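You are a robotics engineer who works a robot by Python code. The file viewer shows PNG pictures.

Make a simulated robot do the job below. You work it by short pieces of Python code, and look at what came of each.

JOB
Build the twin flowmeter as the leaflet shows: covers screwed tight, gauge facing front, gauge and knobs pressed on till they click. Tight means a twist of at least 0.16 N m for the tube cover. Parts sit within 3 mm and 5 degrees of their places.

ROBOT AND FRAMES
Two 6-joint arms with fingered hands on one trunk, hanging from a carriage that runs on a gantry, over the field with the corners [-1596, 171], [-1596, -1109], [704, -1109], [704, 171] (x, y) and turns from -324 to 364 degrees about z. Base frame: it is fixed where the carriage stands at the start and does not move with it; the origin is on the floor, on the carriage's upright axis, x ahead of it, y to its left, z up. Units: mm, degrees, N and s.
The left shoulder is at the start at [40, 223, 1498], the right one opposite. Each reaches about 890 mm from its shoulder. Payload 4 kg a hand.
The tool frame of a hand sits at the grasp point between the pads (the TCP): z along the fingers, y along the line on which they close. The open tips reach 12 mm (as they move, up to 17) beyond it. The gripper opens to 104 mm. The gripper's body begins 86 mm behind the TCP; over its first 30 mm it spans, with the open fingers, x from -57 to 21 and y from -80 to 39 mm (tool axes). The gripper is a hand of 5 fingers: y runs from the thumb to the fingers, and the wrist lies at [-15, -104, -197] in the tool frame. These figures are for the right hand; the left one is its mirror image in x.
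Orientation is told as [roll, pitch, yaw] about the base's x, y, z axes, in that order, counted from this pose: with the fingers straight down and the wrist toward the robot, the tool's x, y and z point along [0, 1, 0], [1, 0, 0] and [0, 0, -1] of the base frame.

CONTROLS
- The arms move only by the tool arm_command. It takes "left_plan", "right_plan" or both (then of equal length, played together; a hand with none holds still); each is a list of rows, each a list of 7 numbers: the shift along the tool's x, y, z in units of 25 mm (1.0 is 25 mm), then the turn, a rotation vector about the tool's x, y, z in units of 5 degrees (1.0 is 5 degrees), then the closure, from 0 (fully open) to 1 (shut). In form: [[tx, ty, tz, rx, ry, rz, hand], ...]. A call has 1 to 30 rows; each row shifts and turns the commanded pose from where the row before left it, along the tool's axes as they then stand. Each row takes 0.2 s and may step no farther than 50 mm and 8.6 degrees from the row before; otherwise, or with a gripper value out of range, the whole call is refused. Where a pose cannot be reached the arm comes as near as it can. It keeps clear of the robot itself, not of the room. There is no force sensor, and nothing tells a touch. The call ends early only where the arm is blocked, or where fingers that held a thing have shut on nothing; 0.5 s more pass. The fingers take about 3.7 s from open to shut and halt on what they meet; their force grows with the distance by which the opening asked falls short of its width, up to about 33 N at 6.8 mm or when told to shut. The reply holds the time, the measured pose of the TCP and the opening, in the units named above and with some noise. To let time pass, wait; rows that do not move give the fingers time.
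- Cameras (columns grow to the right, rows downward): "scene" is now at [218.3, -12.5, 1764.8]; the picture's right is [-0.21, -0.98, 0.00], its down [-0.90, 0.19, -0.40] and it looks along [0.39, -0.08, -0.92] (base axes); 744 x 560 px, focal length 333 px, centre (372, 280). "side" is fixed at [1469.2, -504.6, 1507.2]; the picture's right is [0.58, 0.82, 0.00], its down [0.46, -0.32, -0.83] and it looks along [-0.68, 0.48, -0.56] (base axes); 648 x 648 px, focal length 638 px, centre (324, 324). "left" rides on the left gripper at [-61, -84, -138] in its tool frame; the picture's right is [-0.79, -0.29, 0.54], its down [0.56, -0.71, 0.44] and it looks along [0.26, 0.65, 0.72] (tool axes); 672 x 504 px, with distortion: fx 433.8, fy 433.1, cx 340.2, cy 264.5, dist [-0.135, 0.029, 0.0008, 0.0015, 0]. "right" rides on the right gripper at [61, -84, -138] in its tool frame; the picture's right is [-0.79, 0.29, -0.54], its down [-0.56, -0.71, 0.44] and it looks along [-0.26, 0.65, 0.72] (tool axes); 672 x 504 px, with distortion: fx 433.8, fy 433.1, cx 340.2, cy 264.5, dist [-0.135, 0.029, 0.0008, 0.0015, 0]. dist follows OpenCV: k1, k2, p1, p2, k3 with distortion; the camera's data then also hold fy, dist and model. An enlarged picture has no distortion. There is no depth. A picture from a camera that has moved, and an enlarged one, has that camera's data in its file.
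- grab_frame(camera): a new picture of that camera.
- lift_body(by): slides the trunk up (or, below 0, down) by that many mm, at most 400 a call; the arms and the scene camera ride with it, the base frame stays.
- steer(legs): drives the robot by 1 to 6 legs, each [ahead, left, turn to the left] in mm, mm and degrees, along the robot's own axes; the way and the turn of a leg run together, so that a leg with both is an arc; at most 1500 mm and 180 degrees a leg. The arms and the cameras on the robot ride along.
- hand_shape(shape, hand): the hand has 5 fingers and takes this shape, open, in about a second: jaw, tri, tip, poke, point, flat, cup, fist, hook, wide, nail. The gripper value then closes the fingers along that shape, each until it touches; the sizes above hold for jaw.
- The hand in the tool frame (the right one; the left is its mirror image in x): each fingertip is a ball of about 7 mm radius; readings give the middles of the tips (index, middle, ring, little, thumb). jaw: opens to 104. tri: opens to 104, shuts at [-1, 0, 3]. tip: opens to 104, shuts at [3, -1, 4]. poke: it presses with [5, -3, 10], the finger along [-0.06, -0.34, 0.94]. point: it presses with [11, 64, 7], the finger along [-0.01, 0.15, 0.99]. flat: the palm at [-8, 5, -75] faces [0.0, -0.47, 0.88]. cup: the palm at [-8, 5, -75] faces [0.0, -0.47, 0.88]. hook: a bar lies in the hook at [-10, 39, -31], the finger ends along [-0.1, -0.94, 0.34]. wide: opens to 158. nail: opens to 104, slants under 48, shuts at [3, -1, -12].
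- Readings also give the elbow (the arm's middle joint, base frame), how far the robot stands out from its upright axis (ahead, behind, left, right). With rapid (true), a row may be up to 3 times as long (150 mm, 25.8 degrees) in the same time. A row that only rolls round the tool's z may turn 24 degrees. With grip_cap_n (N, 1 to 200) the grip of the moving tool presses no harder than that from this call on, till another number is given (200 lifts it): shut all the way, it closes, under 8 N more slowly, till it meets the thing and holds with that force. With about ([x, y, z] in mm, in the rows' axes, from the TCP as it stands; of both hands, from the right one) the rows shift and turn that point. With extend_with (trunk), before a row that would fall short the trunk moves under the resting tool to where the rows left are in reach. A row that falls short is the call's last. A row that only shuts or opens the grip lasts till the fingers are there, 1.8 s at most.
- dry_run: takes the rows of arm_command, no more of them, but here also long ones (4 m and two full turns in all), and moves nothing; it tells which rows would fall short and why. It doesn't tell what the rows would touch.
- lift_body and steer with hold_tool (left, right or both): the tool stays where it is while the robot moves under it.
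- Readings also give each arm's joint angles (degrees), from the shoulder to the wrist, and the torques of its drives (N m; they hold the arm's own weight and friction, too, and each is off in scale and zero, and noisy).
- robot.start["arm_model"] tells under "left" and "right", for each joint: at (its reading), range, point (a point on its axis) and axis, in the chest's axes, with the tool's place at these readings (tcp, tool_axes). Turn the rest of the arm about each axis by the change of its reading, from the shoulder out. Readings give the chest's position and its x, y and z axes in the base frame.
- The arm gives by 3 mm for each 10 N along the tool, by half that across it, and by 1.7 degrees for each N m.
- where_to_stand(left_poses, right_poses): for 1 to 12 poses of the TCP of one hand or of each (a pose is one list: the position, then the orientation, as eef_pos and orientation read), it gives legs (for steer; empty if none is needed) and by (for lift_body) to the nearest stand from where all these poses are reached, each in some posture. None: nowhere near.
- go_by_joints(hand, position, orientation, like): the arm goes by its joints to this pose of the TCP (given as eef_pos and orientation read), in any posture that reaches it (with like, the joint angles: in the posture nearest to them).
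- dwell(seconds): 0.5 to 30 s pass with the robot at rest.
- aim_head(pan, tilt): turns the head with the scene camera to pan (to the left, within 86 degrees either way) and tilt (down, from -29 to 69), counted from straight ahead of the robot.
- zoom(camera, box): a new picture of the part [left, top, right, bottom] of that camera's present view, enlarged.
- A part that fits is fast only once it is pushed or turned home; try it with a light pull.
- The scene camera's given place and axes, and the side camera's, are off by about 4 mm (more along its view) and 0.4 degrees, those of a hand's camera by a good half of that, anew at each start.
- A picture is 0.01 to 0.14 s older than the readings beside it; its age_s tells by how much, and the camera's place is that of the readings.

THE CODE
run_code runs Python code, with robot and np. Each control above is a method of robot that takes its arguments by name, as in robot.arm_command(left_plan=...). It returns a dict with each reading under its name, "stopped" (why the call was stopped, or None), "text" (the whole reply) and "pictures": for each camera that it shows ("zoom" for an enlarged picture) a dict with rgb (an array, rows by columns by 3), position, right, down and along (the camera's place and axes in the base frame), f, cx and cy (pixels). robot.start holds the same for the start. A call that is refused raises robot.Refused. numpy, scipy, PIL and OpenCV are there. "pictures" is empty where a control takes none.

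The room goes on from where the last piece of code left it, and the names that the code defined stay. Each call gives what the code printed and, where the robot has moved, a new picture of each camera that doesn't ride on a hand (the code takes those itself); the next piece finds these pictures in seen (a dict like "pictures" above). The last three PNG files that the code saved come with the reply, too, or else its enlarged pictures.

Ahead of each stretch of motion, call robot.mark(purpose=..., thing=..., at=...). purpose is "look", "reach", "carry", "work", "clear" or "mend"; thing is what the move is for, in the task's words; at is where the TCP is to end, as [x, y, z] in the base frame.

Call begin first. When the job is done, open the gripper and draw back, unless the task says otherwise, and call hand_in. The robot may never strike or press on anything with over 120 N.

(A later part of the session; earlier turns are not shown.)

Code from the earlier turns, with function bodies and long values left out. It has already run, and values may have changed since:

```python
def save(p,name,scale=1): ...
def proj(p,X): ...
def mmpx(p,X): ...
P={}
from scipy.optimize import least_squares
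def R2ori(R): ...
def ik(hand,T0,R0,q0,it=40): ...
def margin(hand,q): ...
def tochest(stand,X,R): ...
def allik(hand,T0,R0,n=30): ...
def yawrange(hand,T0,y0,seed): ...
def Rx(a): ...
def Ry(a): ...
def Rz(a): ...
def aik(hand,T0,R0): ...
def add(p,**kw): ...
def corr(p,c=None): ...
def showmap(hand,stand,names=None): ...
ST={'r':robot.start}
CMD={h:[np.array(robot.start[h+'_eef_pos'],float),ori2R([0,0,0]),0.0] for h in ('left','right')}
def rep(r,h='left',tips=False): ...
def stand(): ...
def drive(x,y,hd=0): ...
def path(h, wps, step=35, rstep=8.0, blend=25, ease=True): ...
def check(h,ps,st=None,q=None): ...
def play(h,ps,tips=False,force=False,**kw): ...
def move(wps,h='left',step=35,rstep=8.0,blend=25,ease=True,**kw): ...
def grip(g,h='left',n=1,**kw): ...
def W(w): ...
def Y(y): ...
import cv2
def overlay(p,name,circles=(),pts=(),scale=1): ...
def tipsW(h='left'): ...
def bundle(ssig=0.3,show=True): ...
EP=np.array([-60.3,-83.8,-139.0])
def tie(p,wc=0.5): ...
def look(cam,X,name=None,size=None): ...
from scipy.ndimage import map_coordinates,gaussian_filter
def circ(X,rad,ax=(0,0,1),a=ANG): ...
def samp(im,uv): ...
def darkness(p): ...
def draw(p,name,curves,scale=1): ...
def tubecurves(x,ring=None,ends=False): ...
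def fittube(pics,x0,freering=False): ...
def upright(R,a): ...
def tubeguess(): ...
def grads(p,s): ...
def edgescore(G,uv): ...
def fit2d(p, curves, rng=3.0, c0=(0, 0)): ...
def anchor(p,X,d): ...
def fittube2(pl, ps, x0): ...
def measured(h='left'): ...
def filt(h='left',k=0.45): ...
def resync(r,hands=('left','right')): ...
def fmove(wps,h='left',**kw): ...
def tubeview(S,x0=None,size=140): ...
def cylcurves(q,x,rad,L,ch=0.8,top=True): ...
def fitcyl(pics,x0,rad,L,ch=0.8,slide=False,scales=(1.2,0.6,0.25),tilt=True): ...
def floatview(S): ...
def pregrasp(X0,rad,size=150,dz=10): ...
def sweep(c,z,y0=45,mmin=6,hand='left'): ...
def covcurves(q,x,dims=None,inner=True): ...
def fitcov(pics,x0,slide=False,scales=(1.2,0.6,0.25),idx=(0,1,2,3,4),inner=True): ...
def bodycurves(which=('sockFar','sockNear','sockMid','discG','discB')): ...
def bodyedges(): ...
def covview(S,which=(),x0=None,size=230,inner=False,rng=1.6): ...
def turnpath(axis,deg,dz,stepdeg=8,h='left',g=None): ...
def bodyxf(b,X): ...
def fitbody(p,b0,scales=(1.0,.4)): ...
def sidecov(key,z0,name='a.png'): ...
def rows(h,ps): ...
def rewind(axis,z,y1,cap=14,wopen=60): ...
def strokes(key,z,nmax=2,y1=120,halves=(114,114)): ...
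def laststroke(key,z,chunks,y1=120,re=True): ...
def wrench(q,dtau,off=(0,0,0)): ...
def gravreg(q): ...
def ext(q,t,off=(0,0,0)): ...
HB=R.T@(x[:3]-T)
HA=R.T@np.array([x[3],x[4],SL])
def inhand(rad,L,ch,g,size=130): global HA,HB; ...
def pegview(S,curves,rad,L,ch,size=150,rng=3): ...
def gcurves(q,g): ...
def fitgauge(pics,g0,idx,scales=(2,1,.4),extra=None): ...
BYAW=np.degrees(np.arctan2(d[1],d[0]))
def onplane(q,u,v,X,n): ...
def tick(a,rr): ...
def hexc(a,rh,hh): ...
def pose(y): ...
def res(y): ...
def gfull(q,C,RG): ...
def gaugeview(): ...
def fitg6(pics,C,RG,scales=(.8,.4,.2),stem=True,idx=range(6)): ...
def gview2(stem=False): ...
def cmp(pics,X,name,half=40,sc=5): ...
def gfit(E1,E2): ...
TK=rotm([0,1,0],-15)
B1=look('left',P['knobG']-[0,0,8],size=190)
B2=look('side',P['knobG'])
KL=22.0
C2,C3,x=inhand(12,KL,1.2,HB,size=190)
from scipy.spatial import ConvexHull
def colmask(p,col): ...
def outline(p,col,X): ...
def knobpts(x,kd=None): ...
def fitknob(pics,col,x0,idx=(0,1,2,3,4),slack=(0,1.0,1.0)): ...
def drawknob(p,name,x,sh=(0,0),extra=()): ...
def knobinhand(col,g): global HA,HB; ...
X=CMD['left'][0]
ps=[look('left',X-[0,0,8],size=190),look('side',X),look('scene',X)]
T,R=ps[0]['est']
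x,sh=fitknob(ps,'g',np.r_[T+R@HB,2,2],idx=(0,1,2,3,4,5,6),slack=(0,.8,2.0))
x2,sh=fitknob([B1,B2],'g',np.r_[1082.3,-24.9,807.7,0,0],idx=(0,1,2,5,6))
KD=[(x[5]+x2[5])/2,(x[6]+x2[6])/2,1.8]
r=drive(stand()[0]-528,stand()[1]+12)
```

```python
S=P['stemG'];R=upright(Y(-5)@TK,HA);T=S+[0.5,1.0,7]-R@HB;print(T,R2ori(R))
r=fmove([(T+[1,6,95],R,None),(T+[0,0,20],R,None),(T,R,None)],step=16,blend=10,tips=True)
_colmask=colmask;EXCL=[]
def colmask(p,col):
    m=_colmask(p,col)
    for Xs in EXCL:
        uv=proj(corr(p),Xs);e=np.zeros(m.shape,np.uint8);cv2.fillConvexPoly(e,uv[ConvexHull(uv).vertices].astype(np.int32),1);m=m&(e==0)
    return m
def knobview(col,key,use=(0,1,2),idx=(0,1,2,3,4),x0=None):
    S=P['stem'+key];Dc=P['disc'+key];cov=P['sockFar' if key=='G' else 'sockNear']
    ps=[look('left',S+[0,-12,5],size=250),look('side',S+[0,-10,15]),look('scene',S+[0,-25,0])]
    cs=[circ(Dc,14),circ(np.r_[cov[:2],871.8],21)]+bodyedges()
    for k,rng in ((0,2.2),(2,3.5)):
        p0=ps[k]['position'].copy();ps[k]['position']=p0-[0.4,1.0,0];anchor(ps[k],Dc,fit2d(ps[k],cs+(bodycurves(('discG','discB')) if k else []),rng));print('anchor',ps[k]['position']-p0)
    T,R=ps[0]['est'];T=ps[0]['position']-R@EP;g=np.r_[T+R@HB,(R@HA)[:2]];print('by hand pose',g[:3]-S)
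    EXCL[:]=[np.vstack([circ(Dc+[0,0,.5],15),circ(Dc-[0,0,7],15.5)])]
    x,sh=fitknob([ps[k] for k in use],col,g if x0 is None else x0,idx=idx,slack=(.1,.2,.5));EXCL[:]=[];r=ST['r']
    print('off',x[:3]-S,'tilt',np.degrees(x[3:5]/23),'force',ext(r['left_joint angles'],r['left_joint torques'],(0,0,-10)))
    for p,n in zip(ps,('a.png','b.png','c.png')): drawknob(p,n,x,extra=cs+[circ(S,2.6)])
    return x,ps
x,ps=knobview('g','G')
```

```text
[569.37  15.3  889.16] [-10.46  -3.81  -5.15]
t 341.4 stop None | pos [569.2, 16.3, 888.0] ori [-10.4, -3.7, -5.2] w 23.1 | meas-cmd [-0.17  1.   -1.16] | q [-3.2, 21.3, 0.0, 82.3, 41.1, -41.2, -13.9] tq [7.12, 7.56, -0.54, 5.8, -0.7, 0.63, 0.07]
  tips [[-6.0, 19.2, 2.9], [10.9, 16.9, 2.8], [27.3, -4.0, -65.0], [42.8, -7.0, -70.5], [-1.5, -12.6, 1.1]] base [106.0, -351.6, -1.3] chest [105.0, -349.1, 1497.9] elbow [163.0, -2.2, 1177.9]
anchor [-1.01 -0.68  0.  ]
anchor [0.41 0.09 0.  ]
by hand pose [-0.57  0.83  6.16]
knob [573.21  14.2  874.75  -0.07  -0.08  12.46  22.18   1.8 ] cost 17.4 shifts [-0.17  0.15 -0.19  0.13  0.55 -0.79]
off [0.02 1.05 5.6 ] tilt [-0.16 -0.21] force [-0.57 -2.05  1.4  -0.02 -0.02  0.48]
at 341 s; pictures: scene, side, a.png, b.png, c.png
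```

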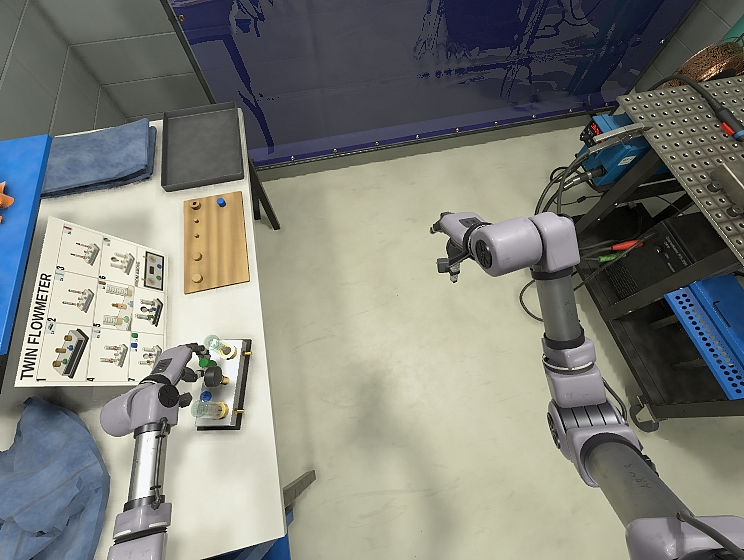

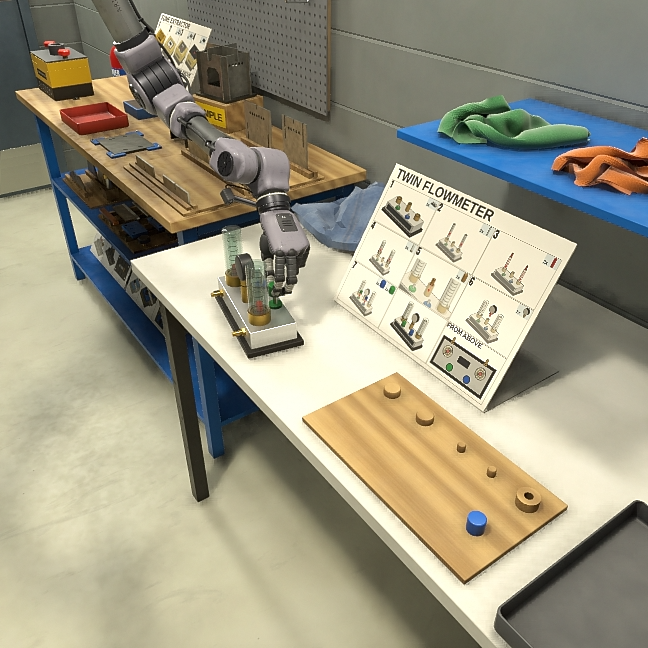

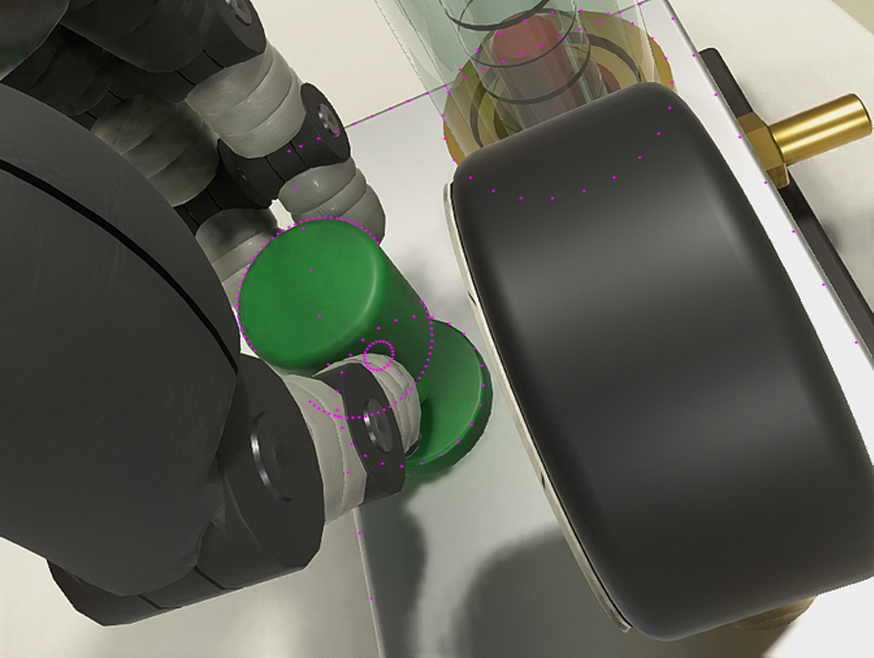

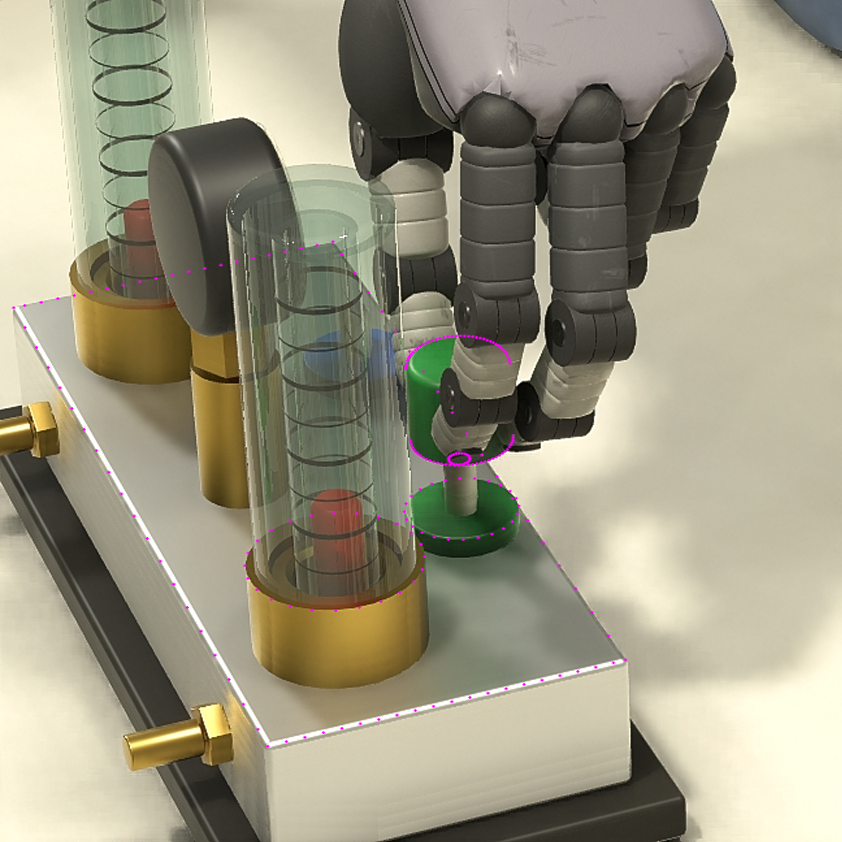

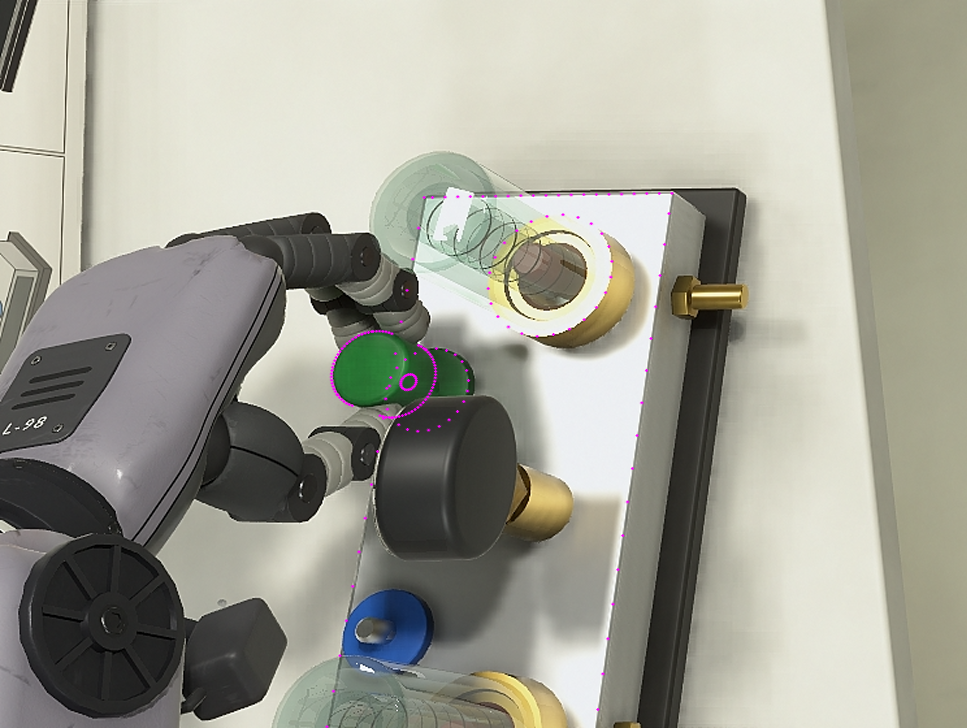

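```python
print(CMD['left'])
x,pics=knobview('g','G')
```

```text
[array([569.47,  15.3 , 888.66]), array([[ 0.1 ,  0.99,  0.05],
       [ 0.98, -0.09, -0.19],
       [-0.18,  0.07, -0.98]]), 1.0]
anchor [-1.01 -0.68  0.  ]
anchor [0.35 0.12 0.  ]
by hand pose [-0.57  0.83  6.16]
knob [573.28  14.19 874.76  -0.23  -0.07  12.46  22.18   1.8 ] cost 17.6 shifts [-0.14  0.15 -0.15  0.11  0.51 -0.75]
off [0.1  1.04 5.61] tilt [-0.57 -0.18] force [-0.57 -2.05  1.4  -0.02 -0.02  0.48]
at 341 s; pictures: a.png, b.png, c.png
```

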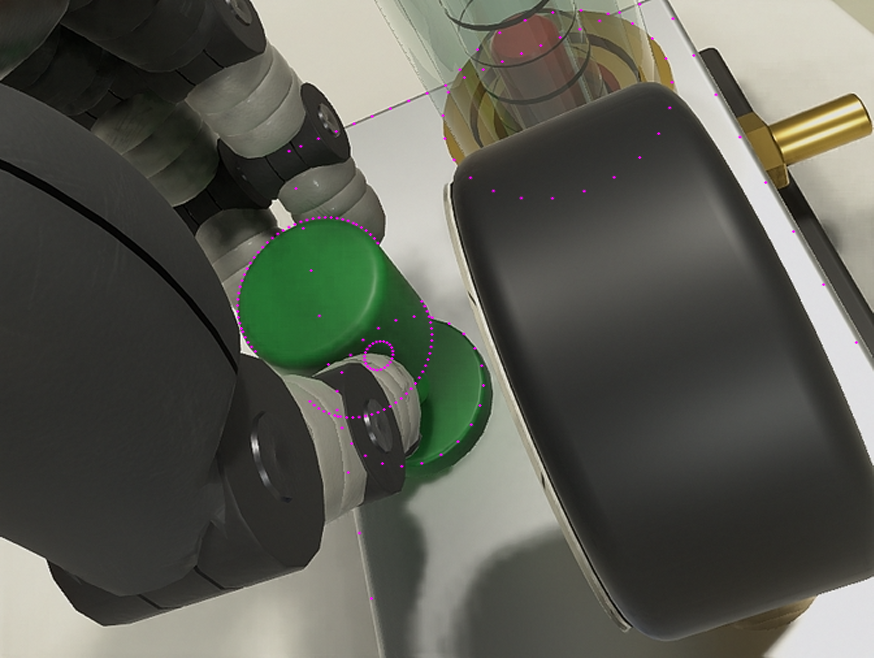

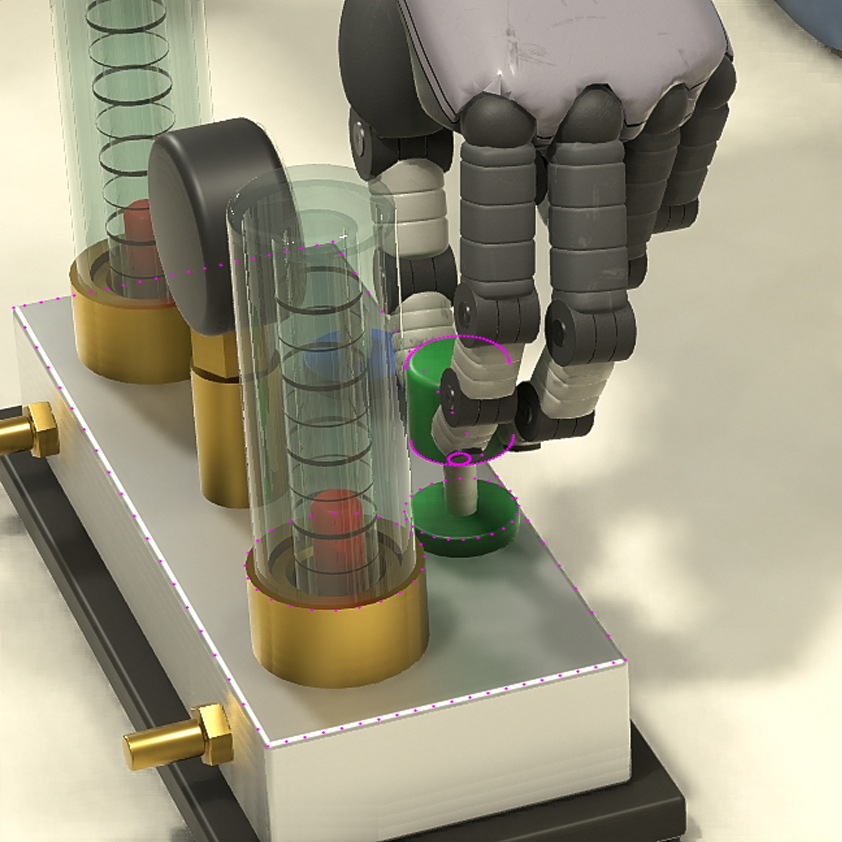

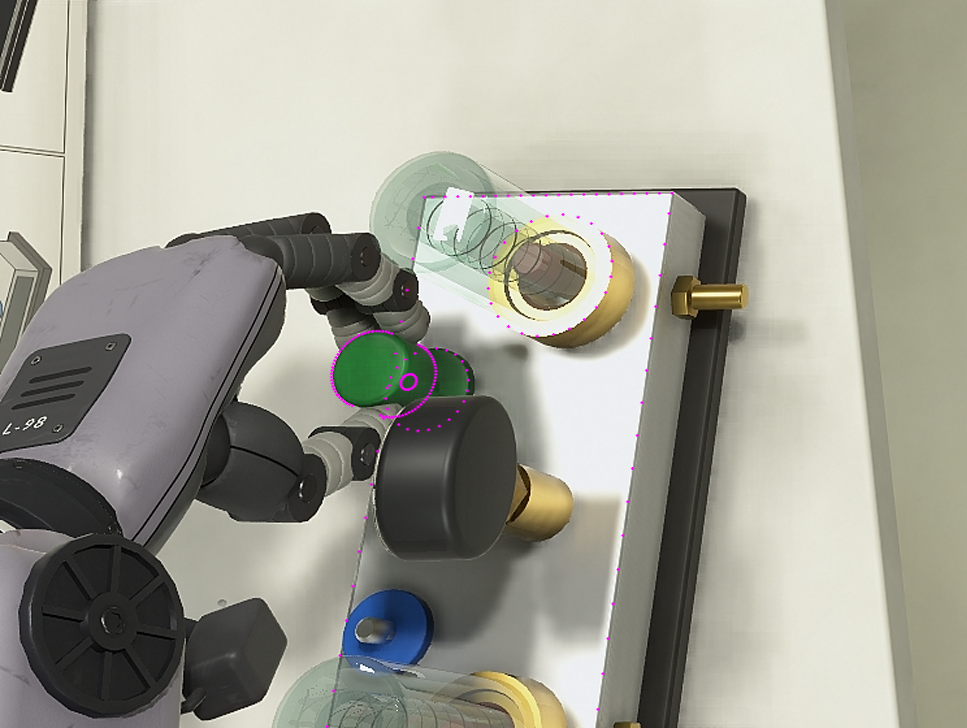

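```python
T0=CMD['left'][0].copy();R0=CMD['left'][1].copy()
T1=T0+[0.1,-1.0,0]
robot.mark(purpose='carry',thing='green knob',at=[float(v) for v in T1+[0,0,-14]])
r=play('left',[(T1+[0,0,-2],R0,1.0),(T1+[0,0,-4],R0,1.0),(T1+[0,0,-6.5],R0,1.0),(T1+[0,0,-9],R0,1.0),(T1+[0,0,-11.5],R0,1.0),(T1+[0,0,-14],R0,1.0)],tips=True)
x,pics=knobview('g','G')
```

```text
t 343.6 stop None | pos [569.2, 14.9, 873.5] ori [-10.3, -3.6, -5.3] w 23.1 | meas-cmd [-0.37  0.6  -1.16] | q [-1.9, 20.4, 0.0, 78.7, 42.3, -39.6, -16.7] tq [8.32, 8.61, -0.52, 5.5, -0.75, 0.83, 0.04]
  tips [[-6.0, 19.2, 2.9], [10.9, 16.9, 2.8], [27.3, -4.0, -65.0], [42.8, -7.0, -70.5], [-1.5, -12.6, 1.1]] base [106.0, -351.6, -1.3] chest [104.8, -349.2, 1497.9] elbow [172.0, -7.4, 1176.8]
anchor [-1.09  0.06  0.  ]
anchor [0.42 0.19 0.  ]
by hand pose [-0.61  0.38 -8.09]
knob [573.85  13.88 860.07  -0.83  -0.25  12.46  22.18   1.8 ] cost 20.4 shifts [-0.28  0.24 -0.28  0.19  0.91 -1.11]
off [ 0.67  0.72 -9.08] tilt [-2.06 -0.62] force [ 0.15 -0.82  1.32 -0.04 -0.01  0.49]
at 344 s; pictures: scene, side, a.png, b.png, c.png
```

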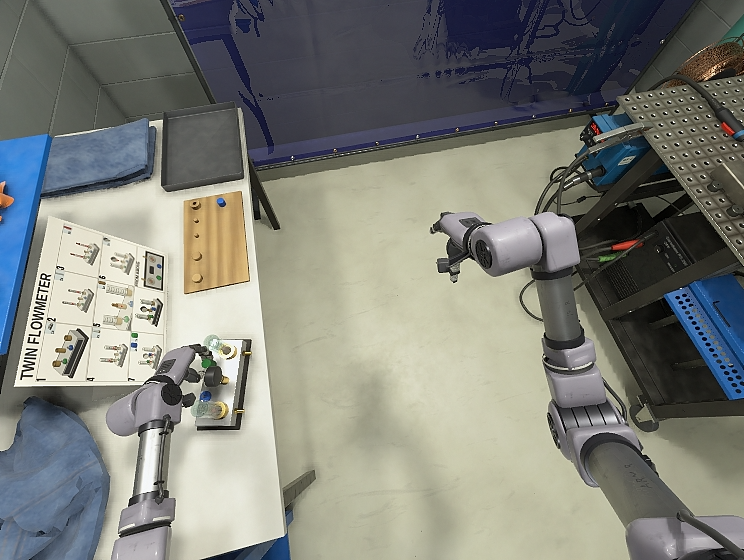

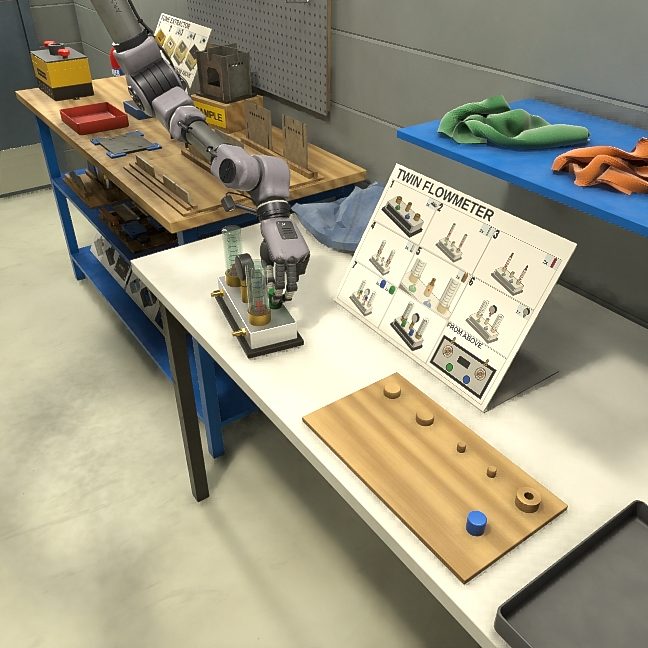

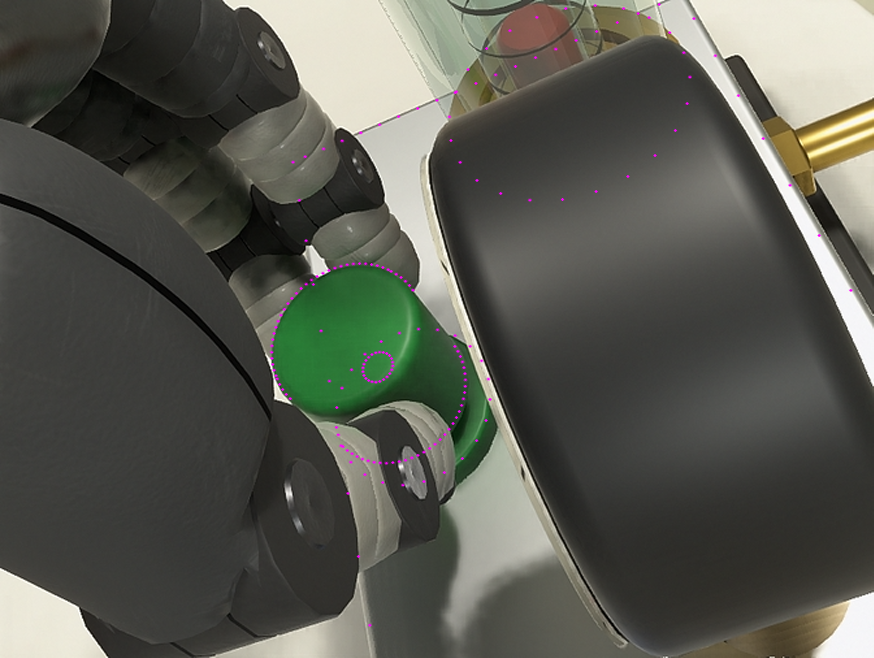

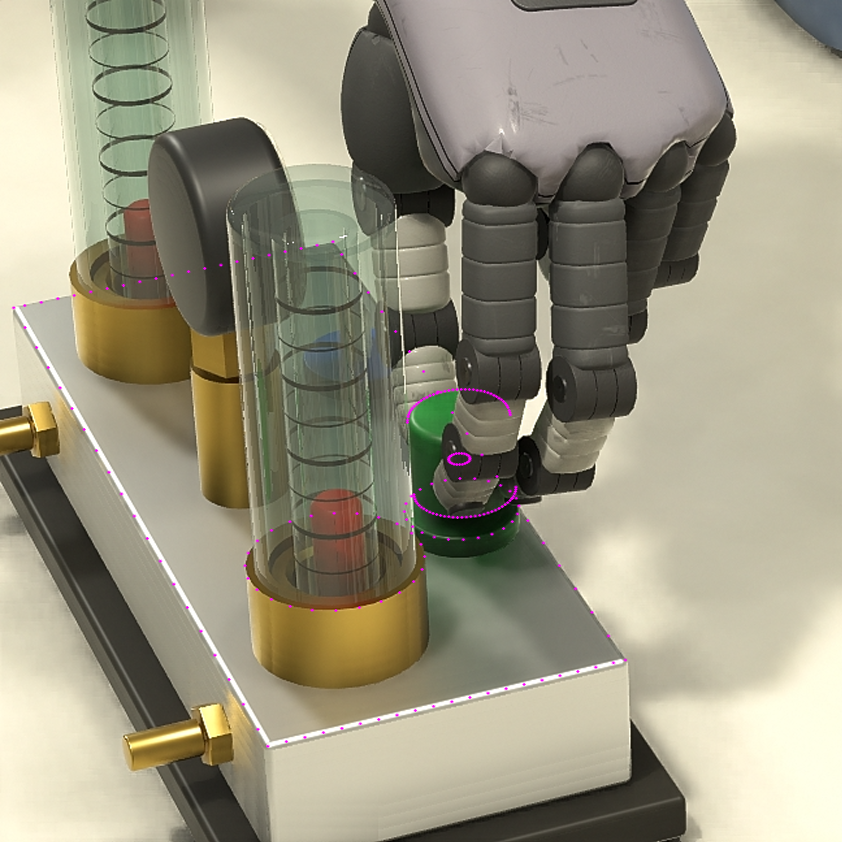

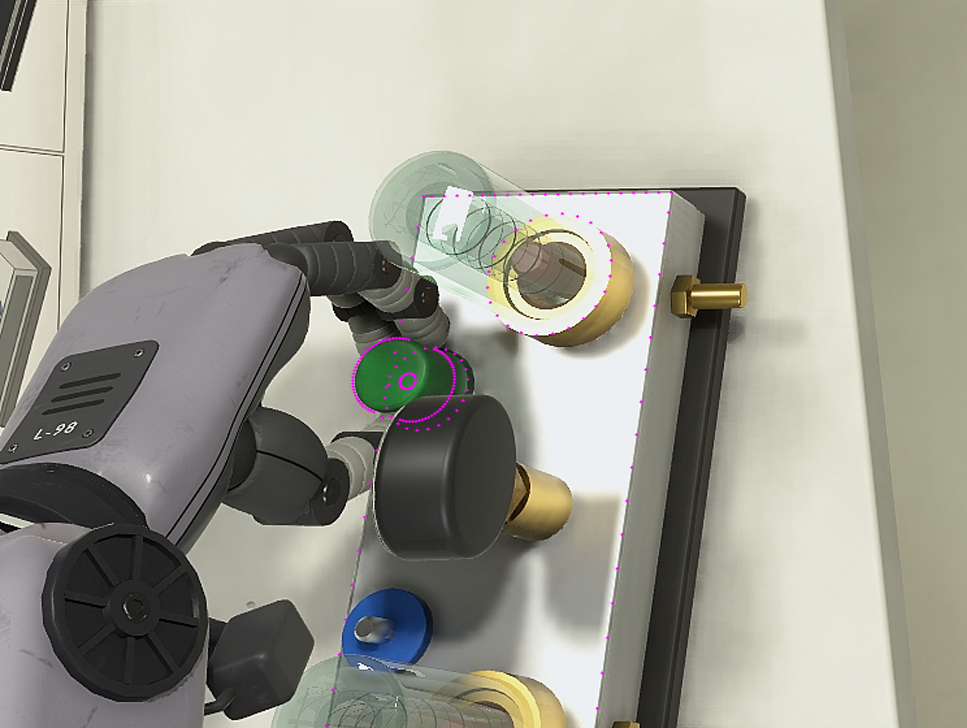

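```python
T1=CMD['left'][0].copy()
robot.mark(purpose='work',thing='green knob',at=[float(v) for v in T1+[0,0,-6]])
r=play('left',[(T1+[0,-0.2,-d],R0,1.0) for d in (2.5,5,7,9,10.5,12)],tips=True,grip_cap_n=33)
x,pics=knobview('g','G');pG1=pics
```

```text
t 344.9 stop None | pos [570.1, 13.1, 868.1] ori [-10.5, -3.8, -5.3] w 19.2 | meas-cmd [ 0.53 -1.    5.44] | q [-1.3, 20.2, 0.0, 77.2, 43.2, -38.9, -18.2] tq [7.27, 9.15, -0.49, 1.12, -1.49, 1.24, -0.37]
  tips [[-6.6, 17.6, 4.0], [10.0, 16.4, 2.1], [27.3, -4.0, -65.0], [42.8, -7.0, -70.5], [0.2, -13.8, 1.0]] base [106.0, -351.6, -1.3] chest [104.5, -348.7, 1499.5] elbow [173.7, -9.5, 1172.1]
anchor [-0.52  0.75  0.  ]
anchor [0.43 0.04 0.  ]
by hand pose [  0.7   -0.47 -14.06]
knob [573.15  11.61 855.45   0.52   1.65  12.46  22.18   1.8 ] cost 20.1 shifts [ 0.05  0.08  0.06 -0.03  0.05 -0.5 ]
off [ -0.04  -1.54 -13.7 ] tilt [1.28 4.11] force [  8.58   3.59 -15.3   -0.06  -0.01   0.46]
at 345 s; pictures: scene, side, a.png, b.png, c.png
```

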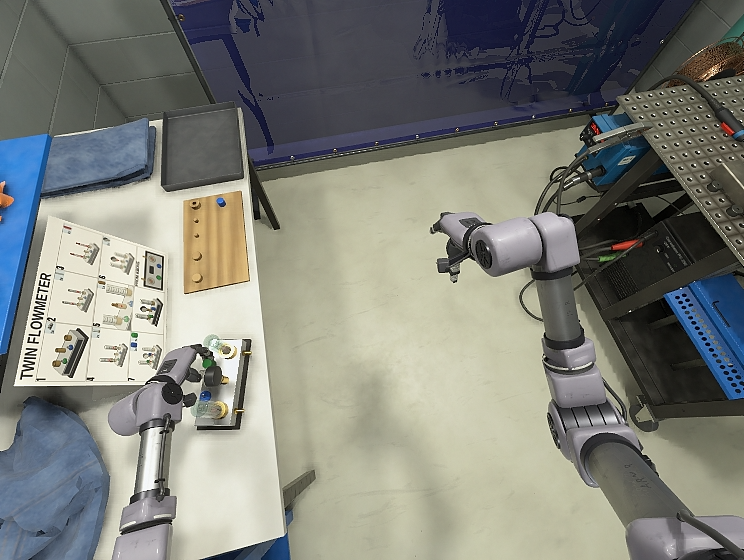

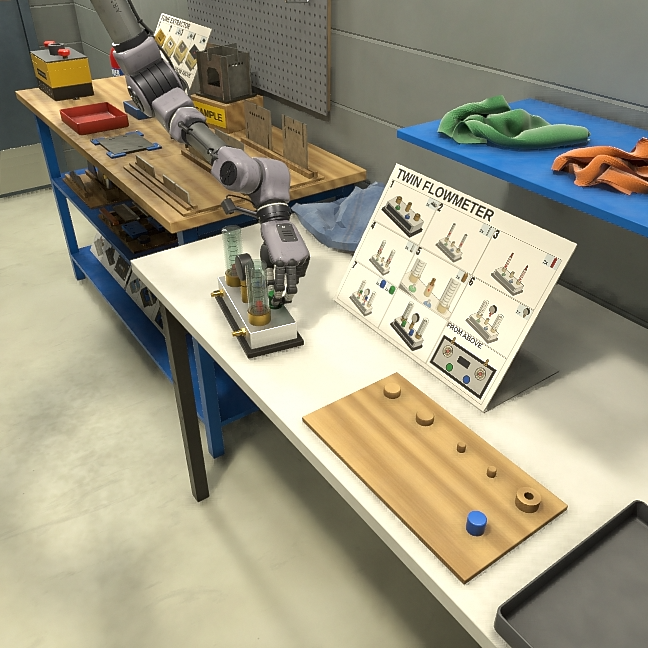

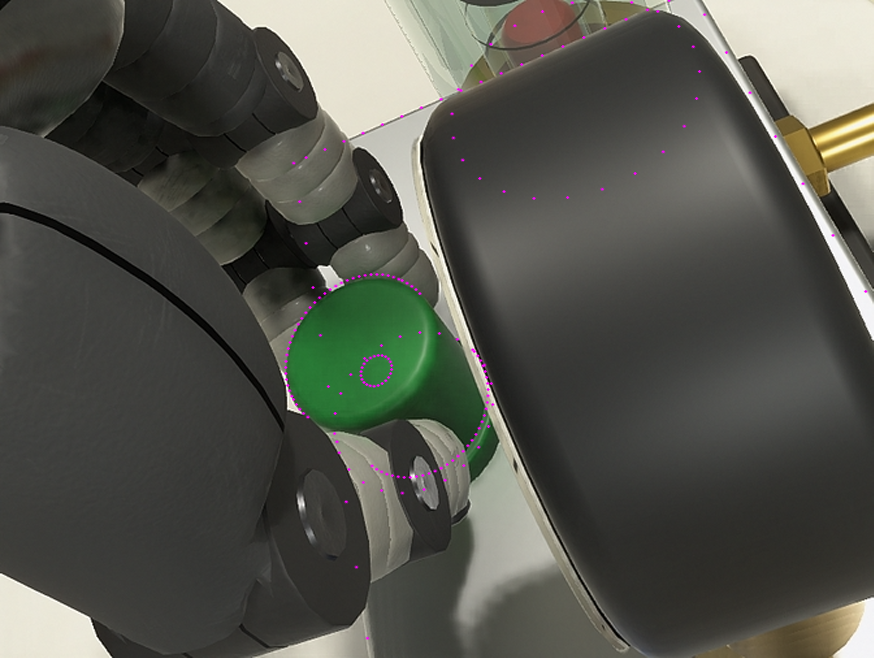

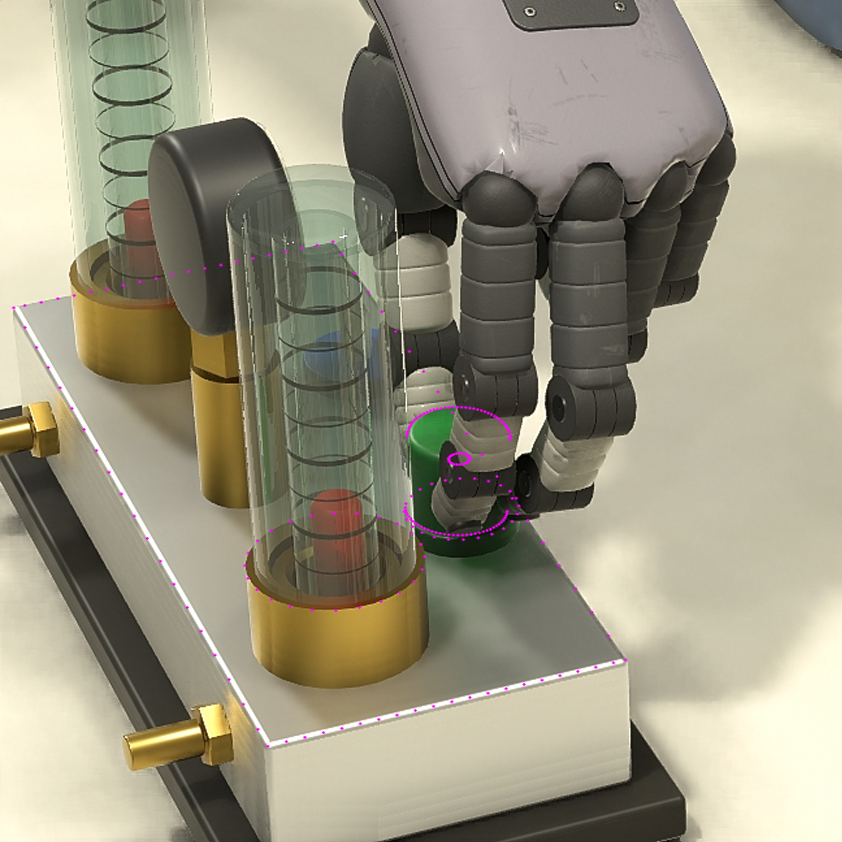

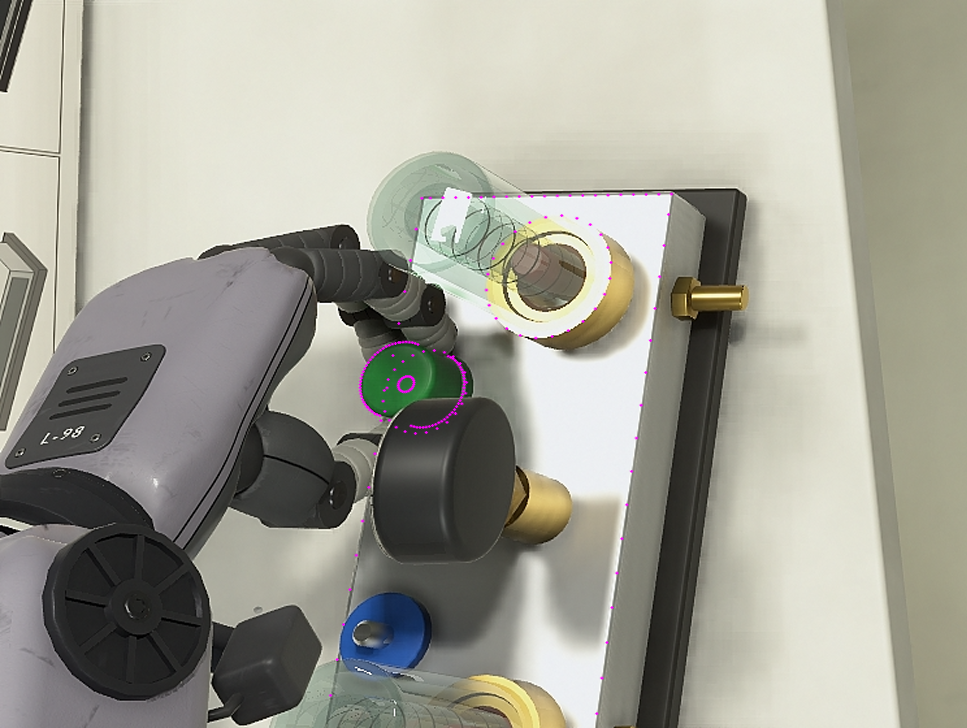

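```python
T2=CMD['left'][0].copy()
r=play('left',[(T2+[-0.3,0.6,-1.2],R0,1.0),(T2+[-0.6,1.3,-2.5],R0,1.0)],tips=True)
x,pics=knobview('g','G');pG2=pics
ps=look('side',P['stemG']+[0,0,-5],'b.png',size=45)
```

```text
t 345.5 stop None | pos [571.4, 14.4, 869.4] ori [-10.4, -4.1, -5.4] w 19.6 | meas-cmd [ 2.43 -1.    9.24] | q [-1.4, 20.2, 0.0, 77.1, 43.5, -38.5, -18.5] tq [3.97, 9.67, -0.57, -0.9, -1.8, 0.78, -0.5]
  tips [[-7.0, 16.4, 3.3], [10.0, 16.4, 2.1], [27.3, -4.0, -65.0], [42.8, -7.0, -70.5], [0.2, -13.8, 1.0]] base [106.0, -351.6, -1.3] chest [104.7, -348.7, 1499.4] elbow [173.7, -9.5, 1172.1]
anchor [-2.52 -0.8   0.  ]
anchor [0.34 0.09 0.  ]
by hand pose [  0.07  -0.71 -12.74]
knob [573.47  11.81 855.7    0.2    1.27  12.46  22.18   1.8 ] cost 23.0 shifts [ 0.11 -0.02  0.36  0.21  0.14 -0.12]
off [  0.29  -1.35 -13.45] tilt [0.5  3.17] force [  7.27   5.2  -19.22  -0.06  -0.03   0.48]
at 346 s; pictures: scene, side, a.png, c.png, b.png
```

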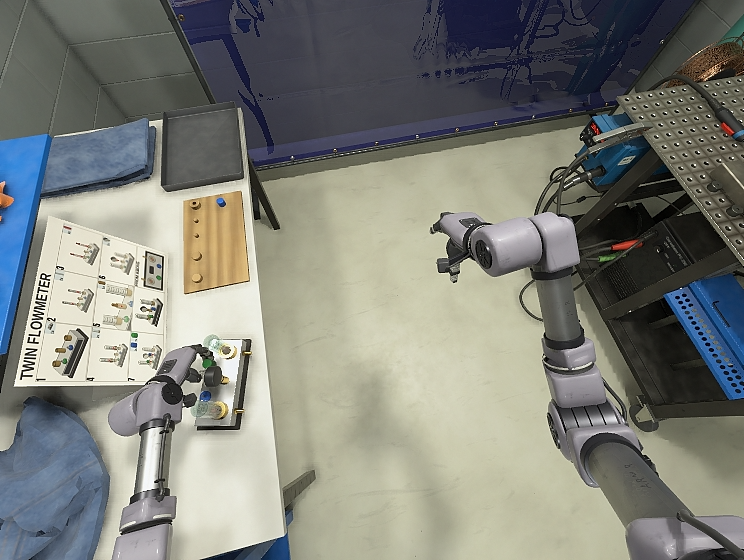

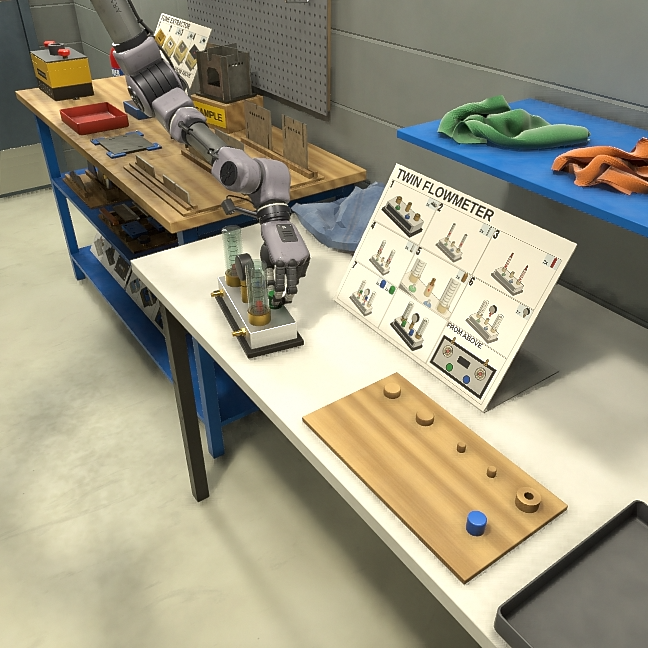

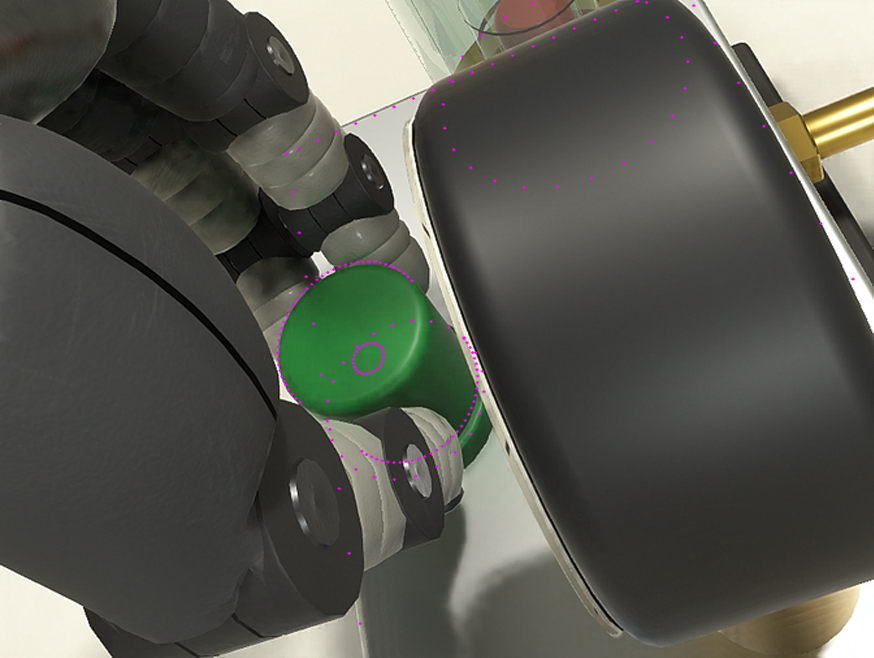

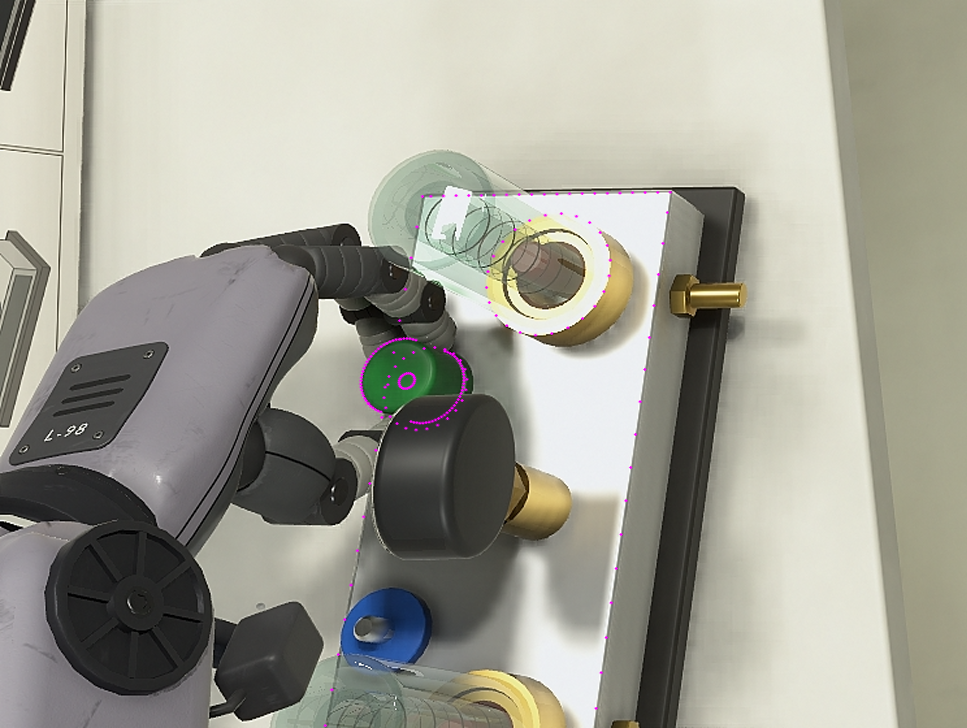

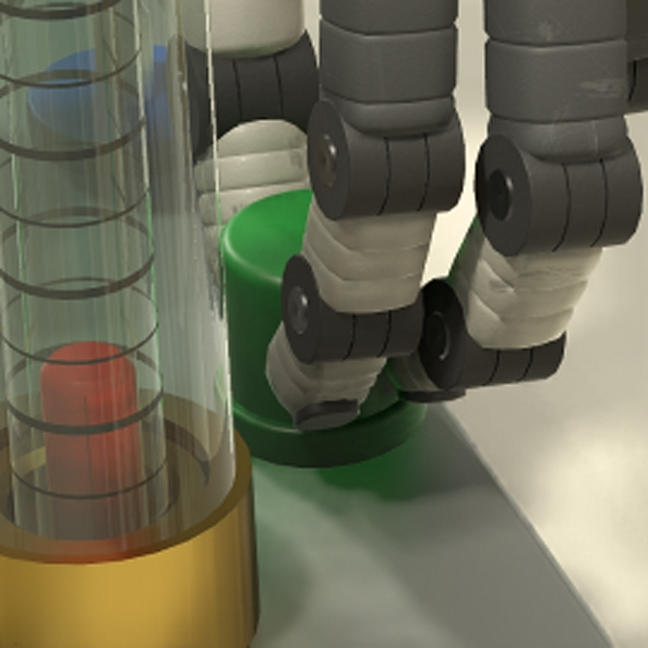

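```python
T3=CMD['left'][0].copy()
robot.mark(purpose='work',thing='green knob',at=[float(v) for v in T3+[0,0,14]])
r=play('left',[(T3+[0,0,d],R0,1.0) for d in (3,6,8)],tips=True)
x,pics=knobview('g','G');pG3=pics;xg3=x
pa=look('side',P['stemG']+[0,0,-5],size=45)
r=play('left',[(T3+[0,0,8],R0,1.0)]*2+[(T3+[0,0,d],R0,1.0) for d in (9.5,11,12.5,14)],tips=True,grip_cap_n=2.2)
x,pics=knobview('g','G',x0=xg3[:5]);pG4=pics
pb=look('side',P['stemG']+[0,0,-5],size=45)
from PIL import Image
Image.fromarray(np.hstack([pa['rgb'],pb['rgb']])).save('b.png')
```

```text
t 346.5 stop None | pos [569.1, 14.7, 869.0] ori [-10.2, -3.8, -5.3] w 19.1 | meas-cmd [ 0.13 -0.7   0.84] | q [-1.7, 20.3, 0.0, 77.6, 43.0, -38.8, -17.8] tq [7.42, 9.84, -0.39, 3.16, -1.39, 0.79, -0.19]
  tips [[-6.6, 18.4, 2.6], [10.7, 17.3, 2.7], [27.3, -4.0, -65.0], [42.8, -7.0, -70.5], [-0.3, -12.5, 1.0]] base [106.1, -351.6, -1.3] chest [105.3, -349.5, 1498.5] elbow [170.6, -8.8, 1175.9]
anchor [ 0.24 -0.46  0.  ]
anchor [0.37 0.05 0.  ]
by hand pose [  0.39   0.32 -13.58]
knob [573.5   12.99 855.55  -0.26   0.2   12.46  22.18   1.8 ] cost 18.2 shifts [-0.23  0.18 -0.14 -0.02  0.98 -0.65]
off [  0.32  -0.17 -13.6 ] tilt [-0.65  0.49] force [ 1.82  2.59 -4.71 -0.05 -0.    0.47]
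t 348.2 stop None | pos [570.0, 15.6, 874.5] ori [-10.3, -3.7, -5.3] w 21.2 | meas-cmd [1.03 0.2  0.34] | q [-1.9, 20.5, 0.0, 78.7, 42.3, -39.6, -16.8] tq [7.38, 9.04, -0.3, 5.42, -0.72, 0.51, 0.05]
  tips [[-6.5, 20.2, 3.7], [9.3, 16.9, 3.8], [26.9, -6.3, -60.6], [41.4, -8.9, -67.3], [0.0, -17.0, 2.2]] base [106.1, -351.6, -1.3] chest [105.3, -349.1, 1498.7] elbow [170.4, -7.1, 1173.3]
anchor [-1.13 -0.32  0.  ]
anchor [0.3  0.13 0.  ]
by hand pose [-0.53  0.9  -7.84]
knob [573.21  12.47 855.57  -0.51   0.95  12.46  22.18   1.8 ] cost 26.6 shifts [-0.34  0.34 -0.49  0.18  0.82 -1.53]
off [  0.03  -0.69 -13.58] tilt [-1.28  2.36] force [-2.36 -0.86  3.18 -0.05 -0.02  0.48]
at 348 s; pictures: scene, side, a.png, c.png, b.png
```

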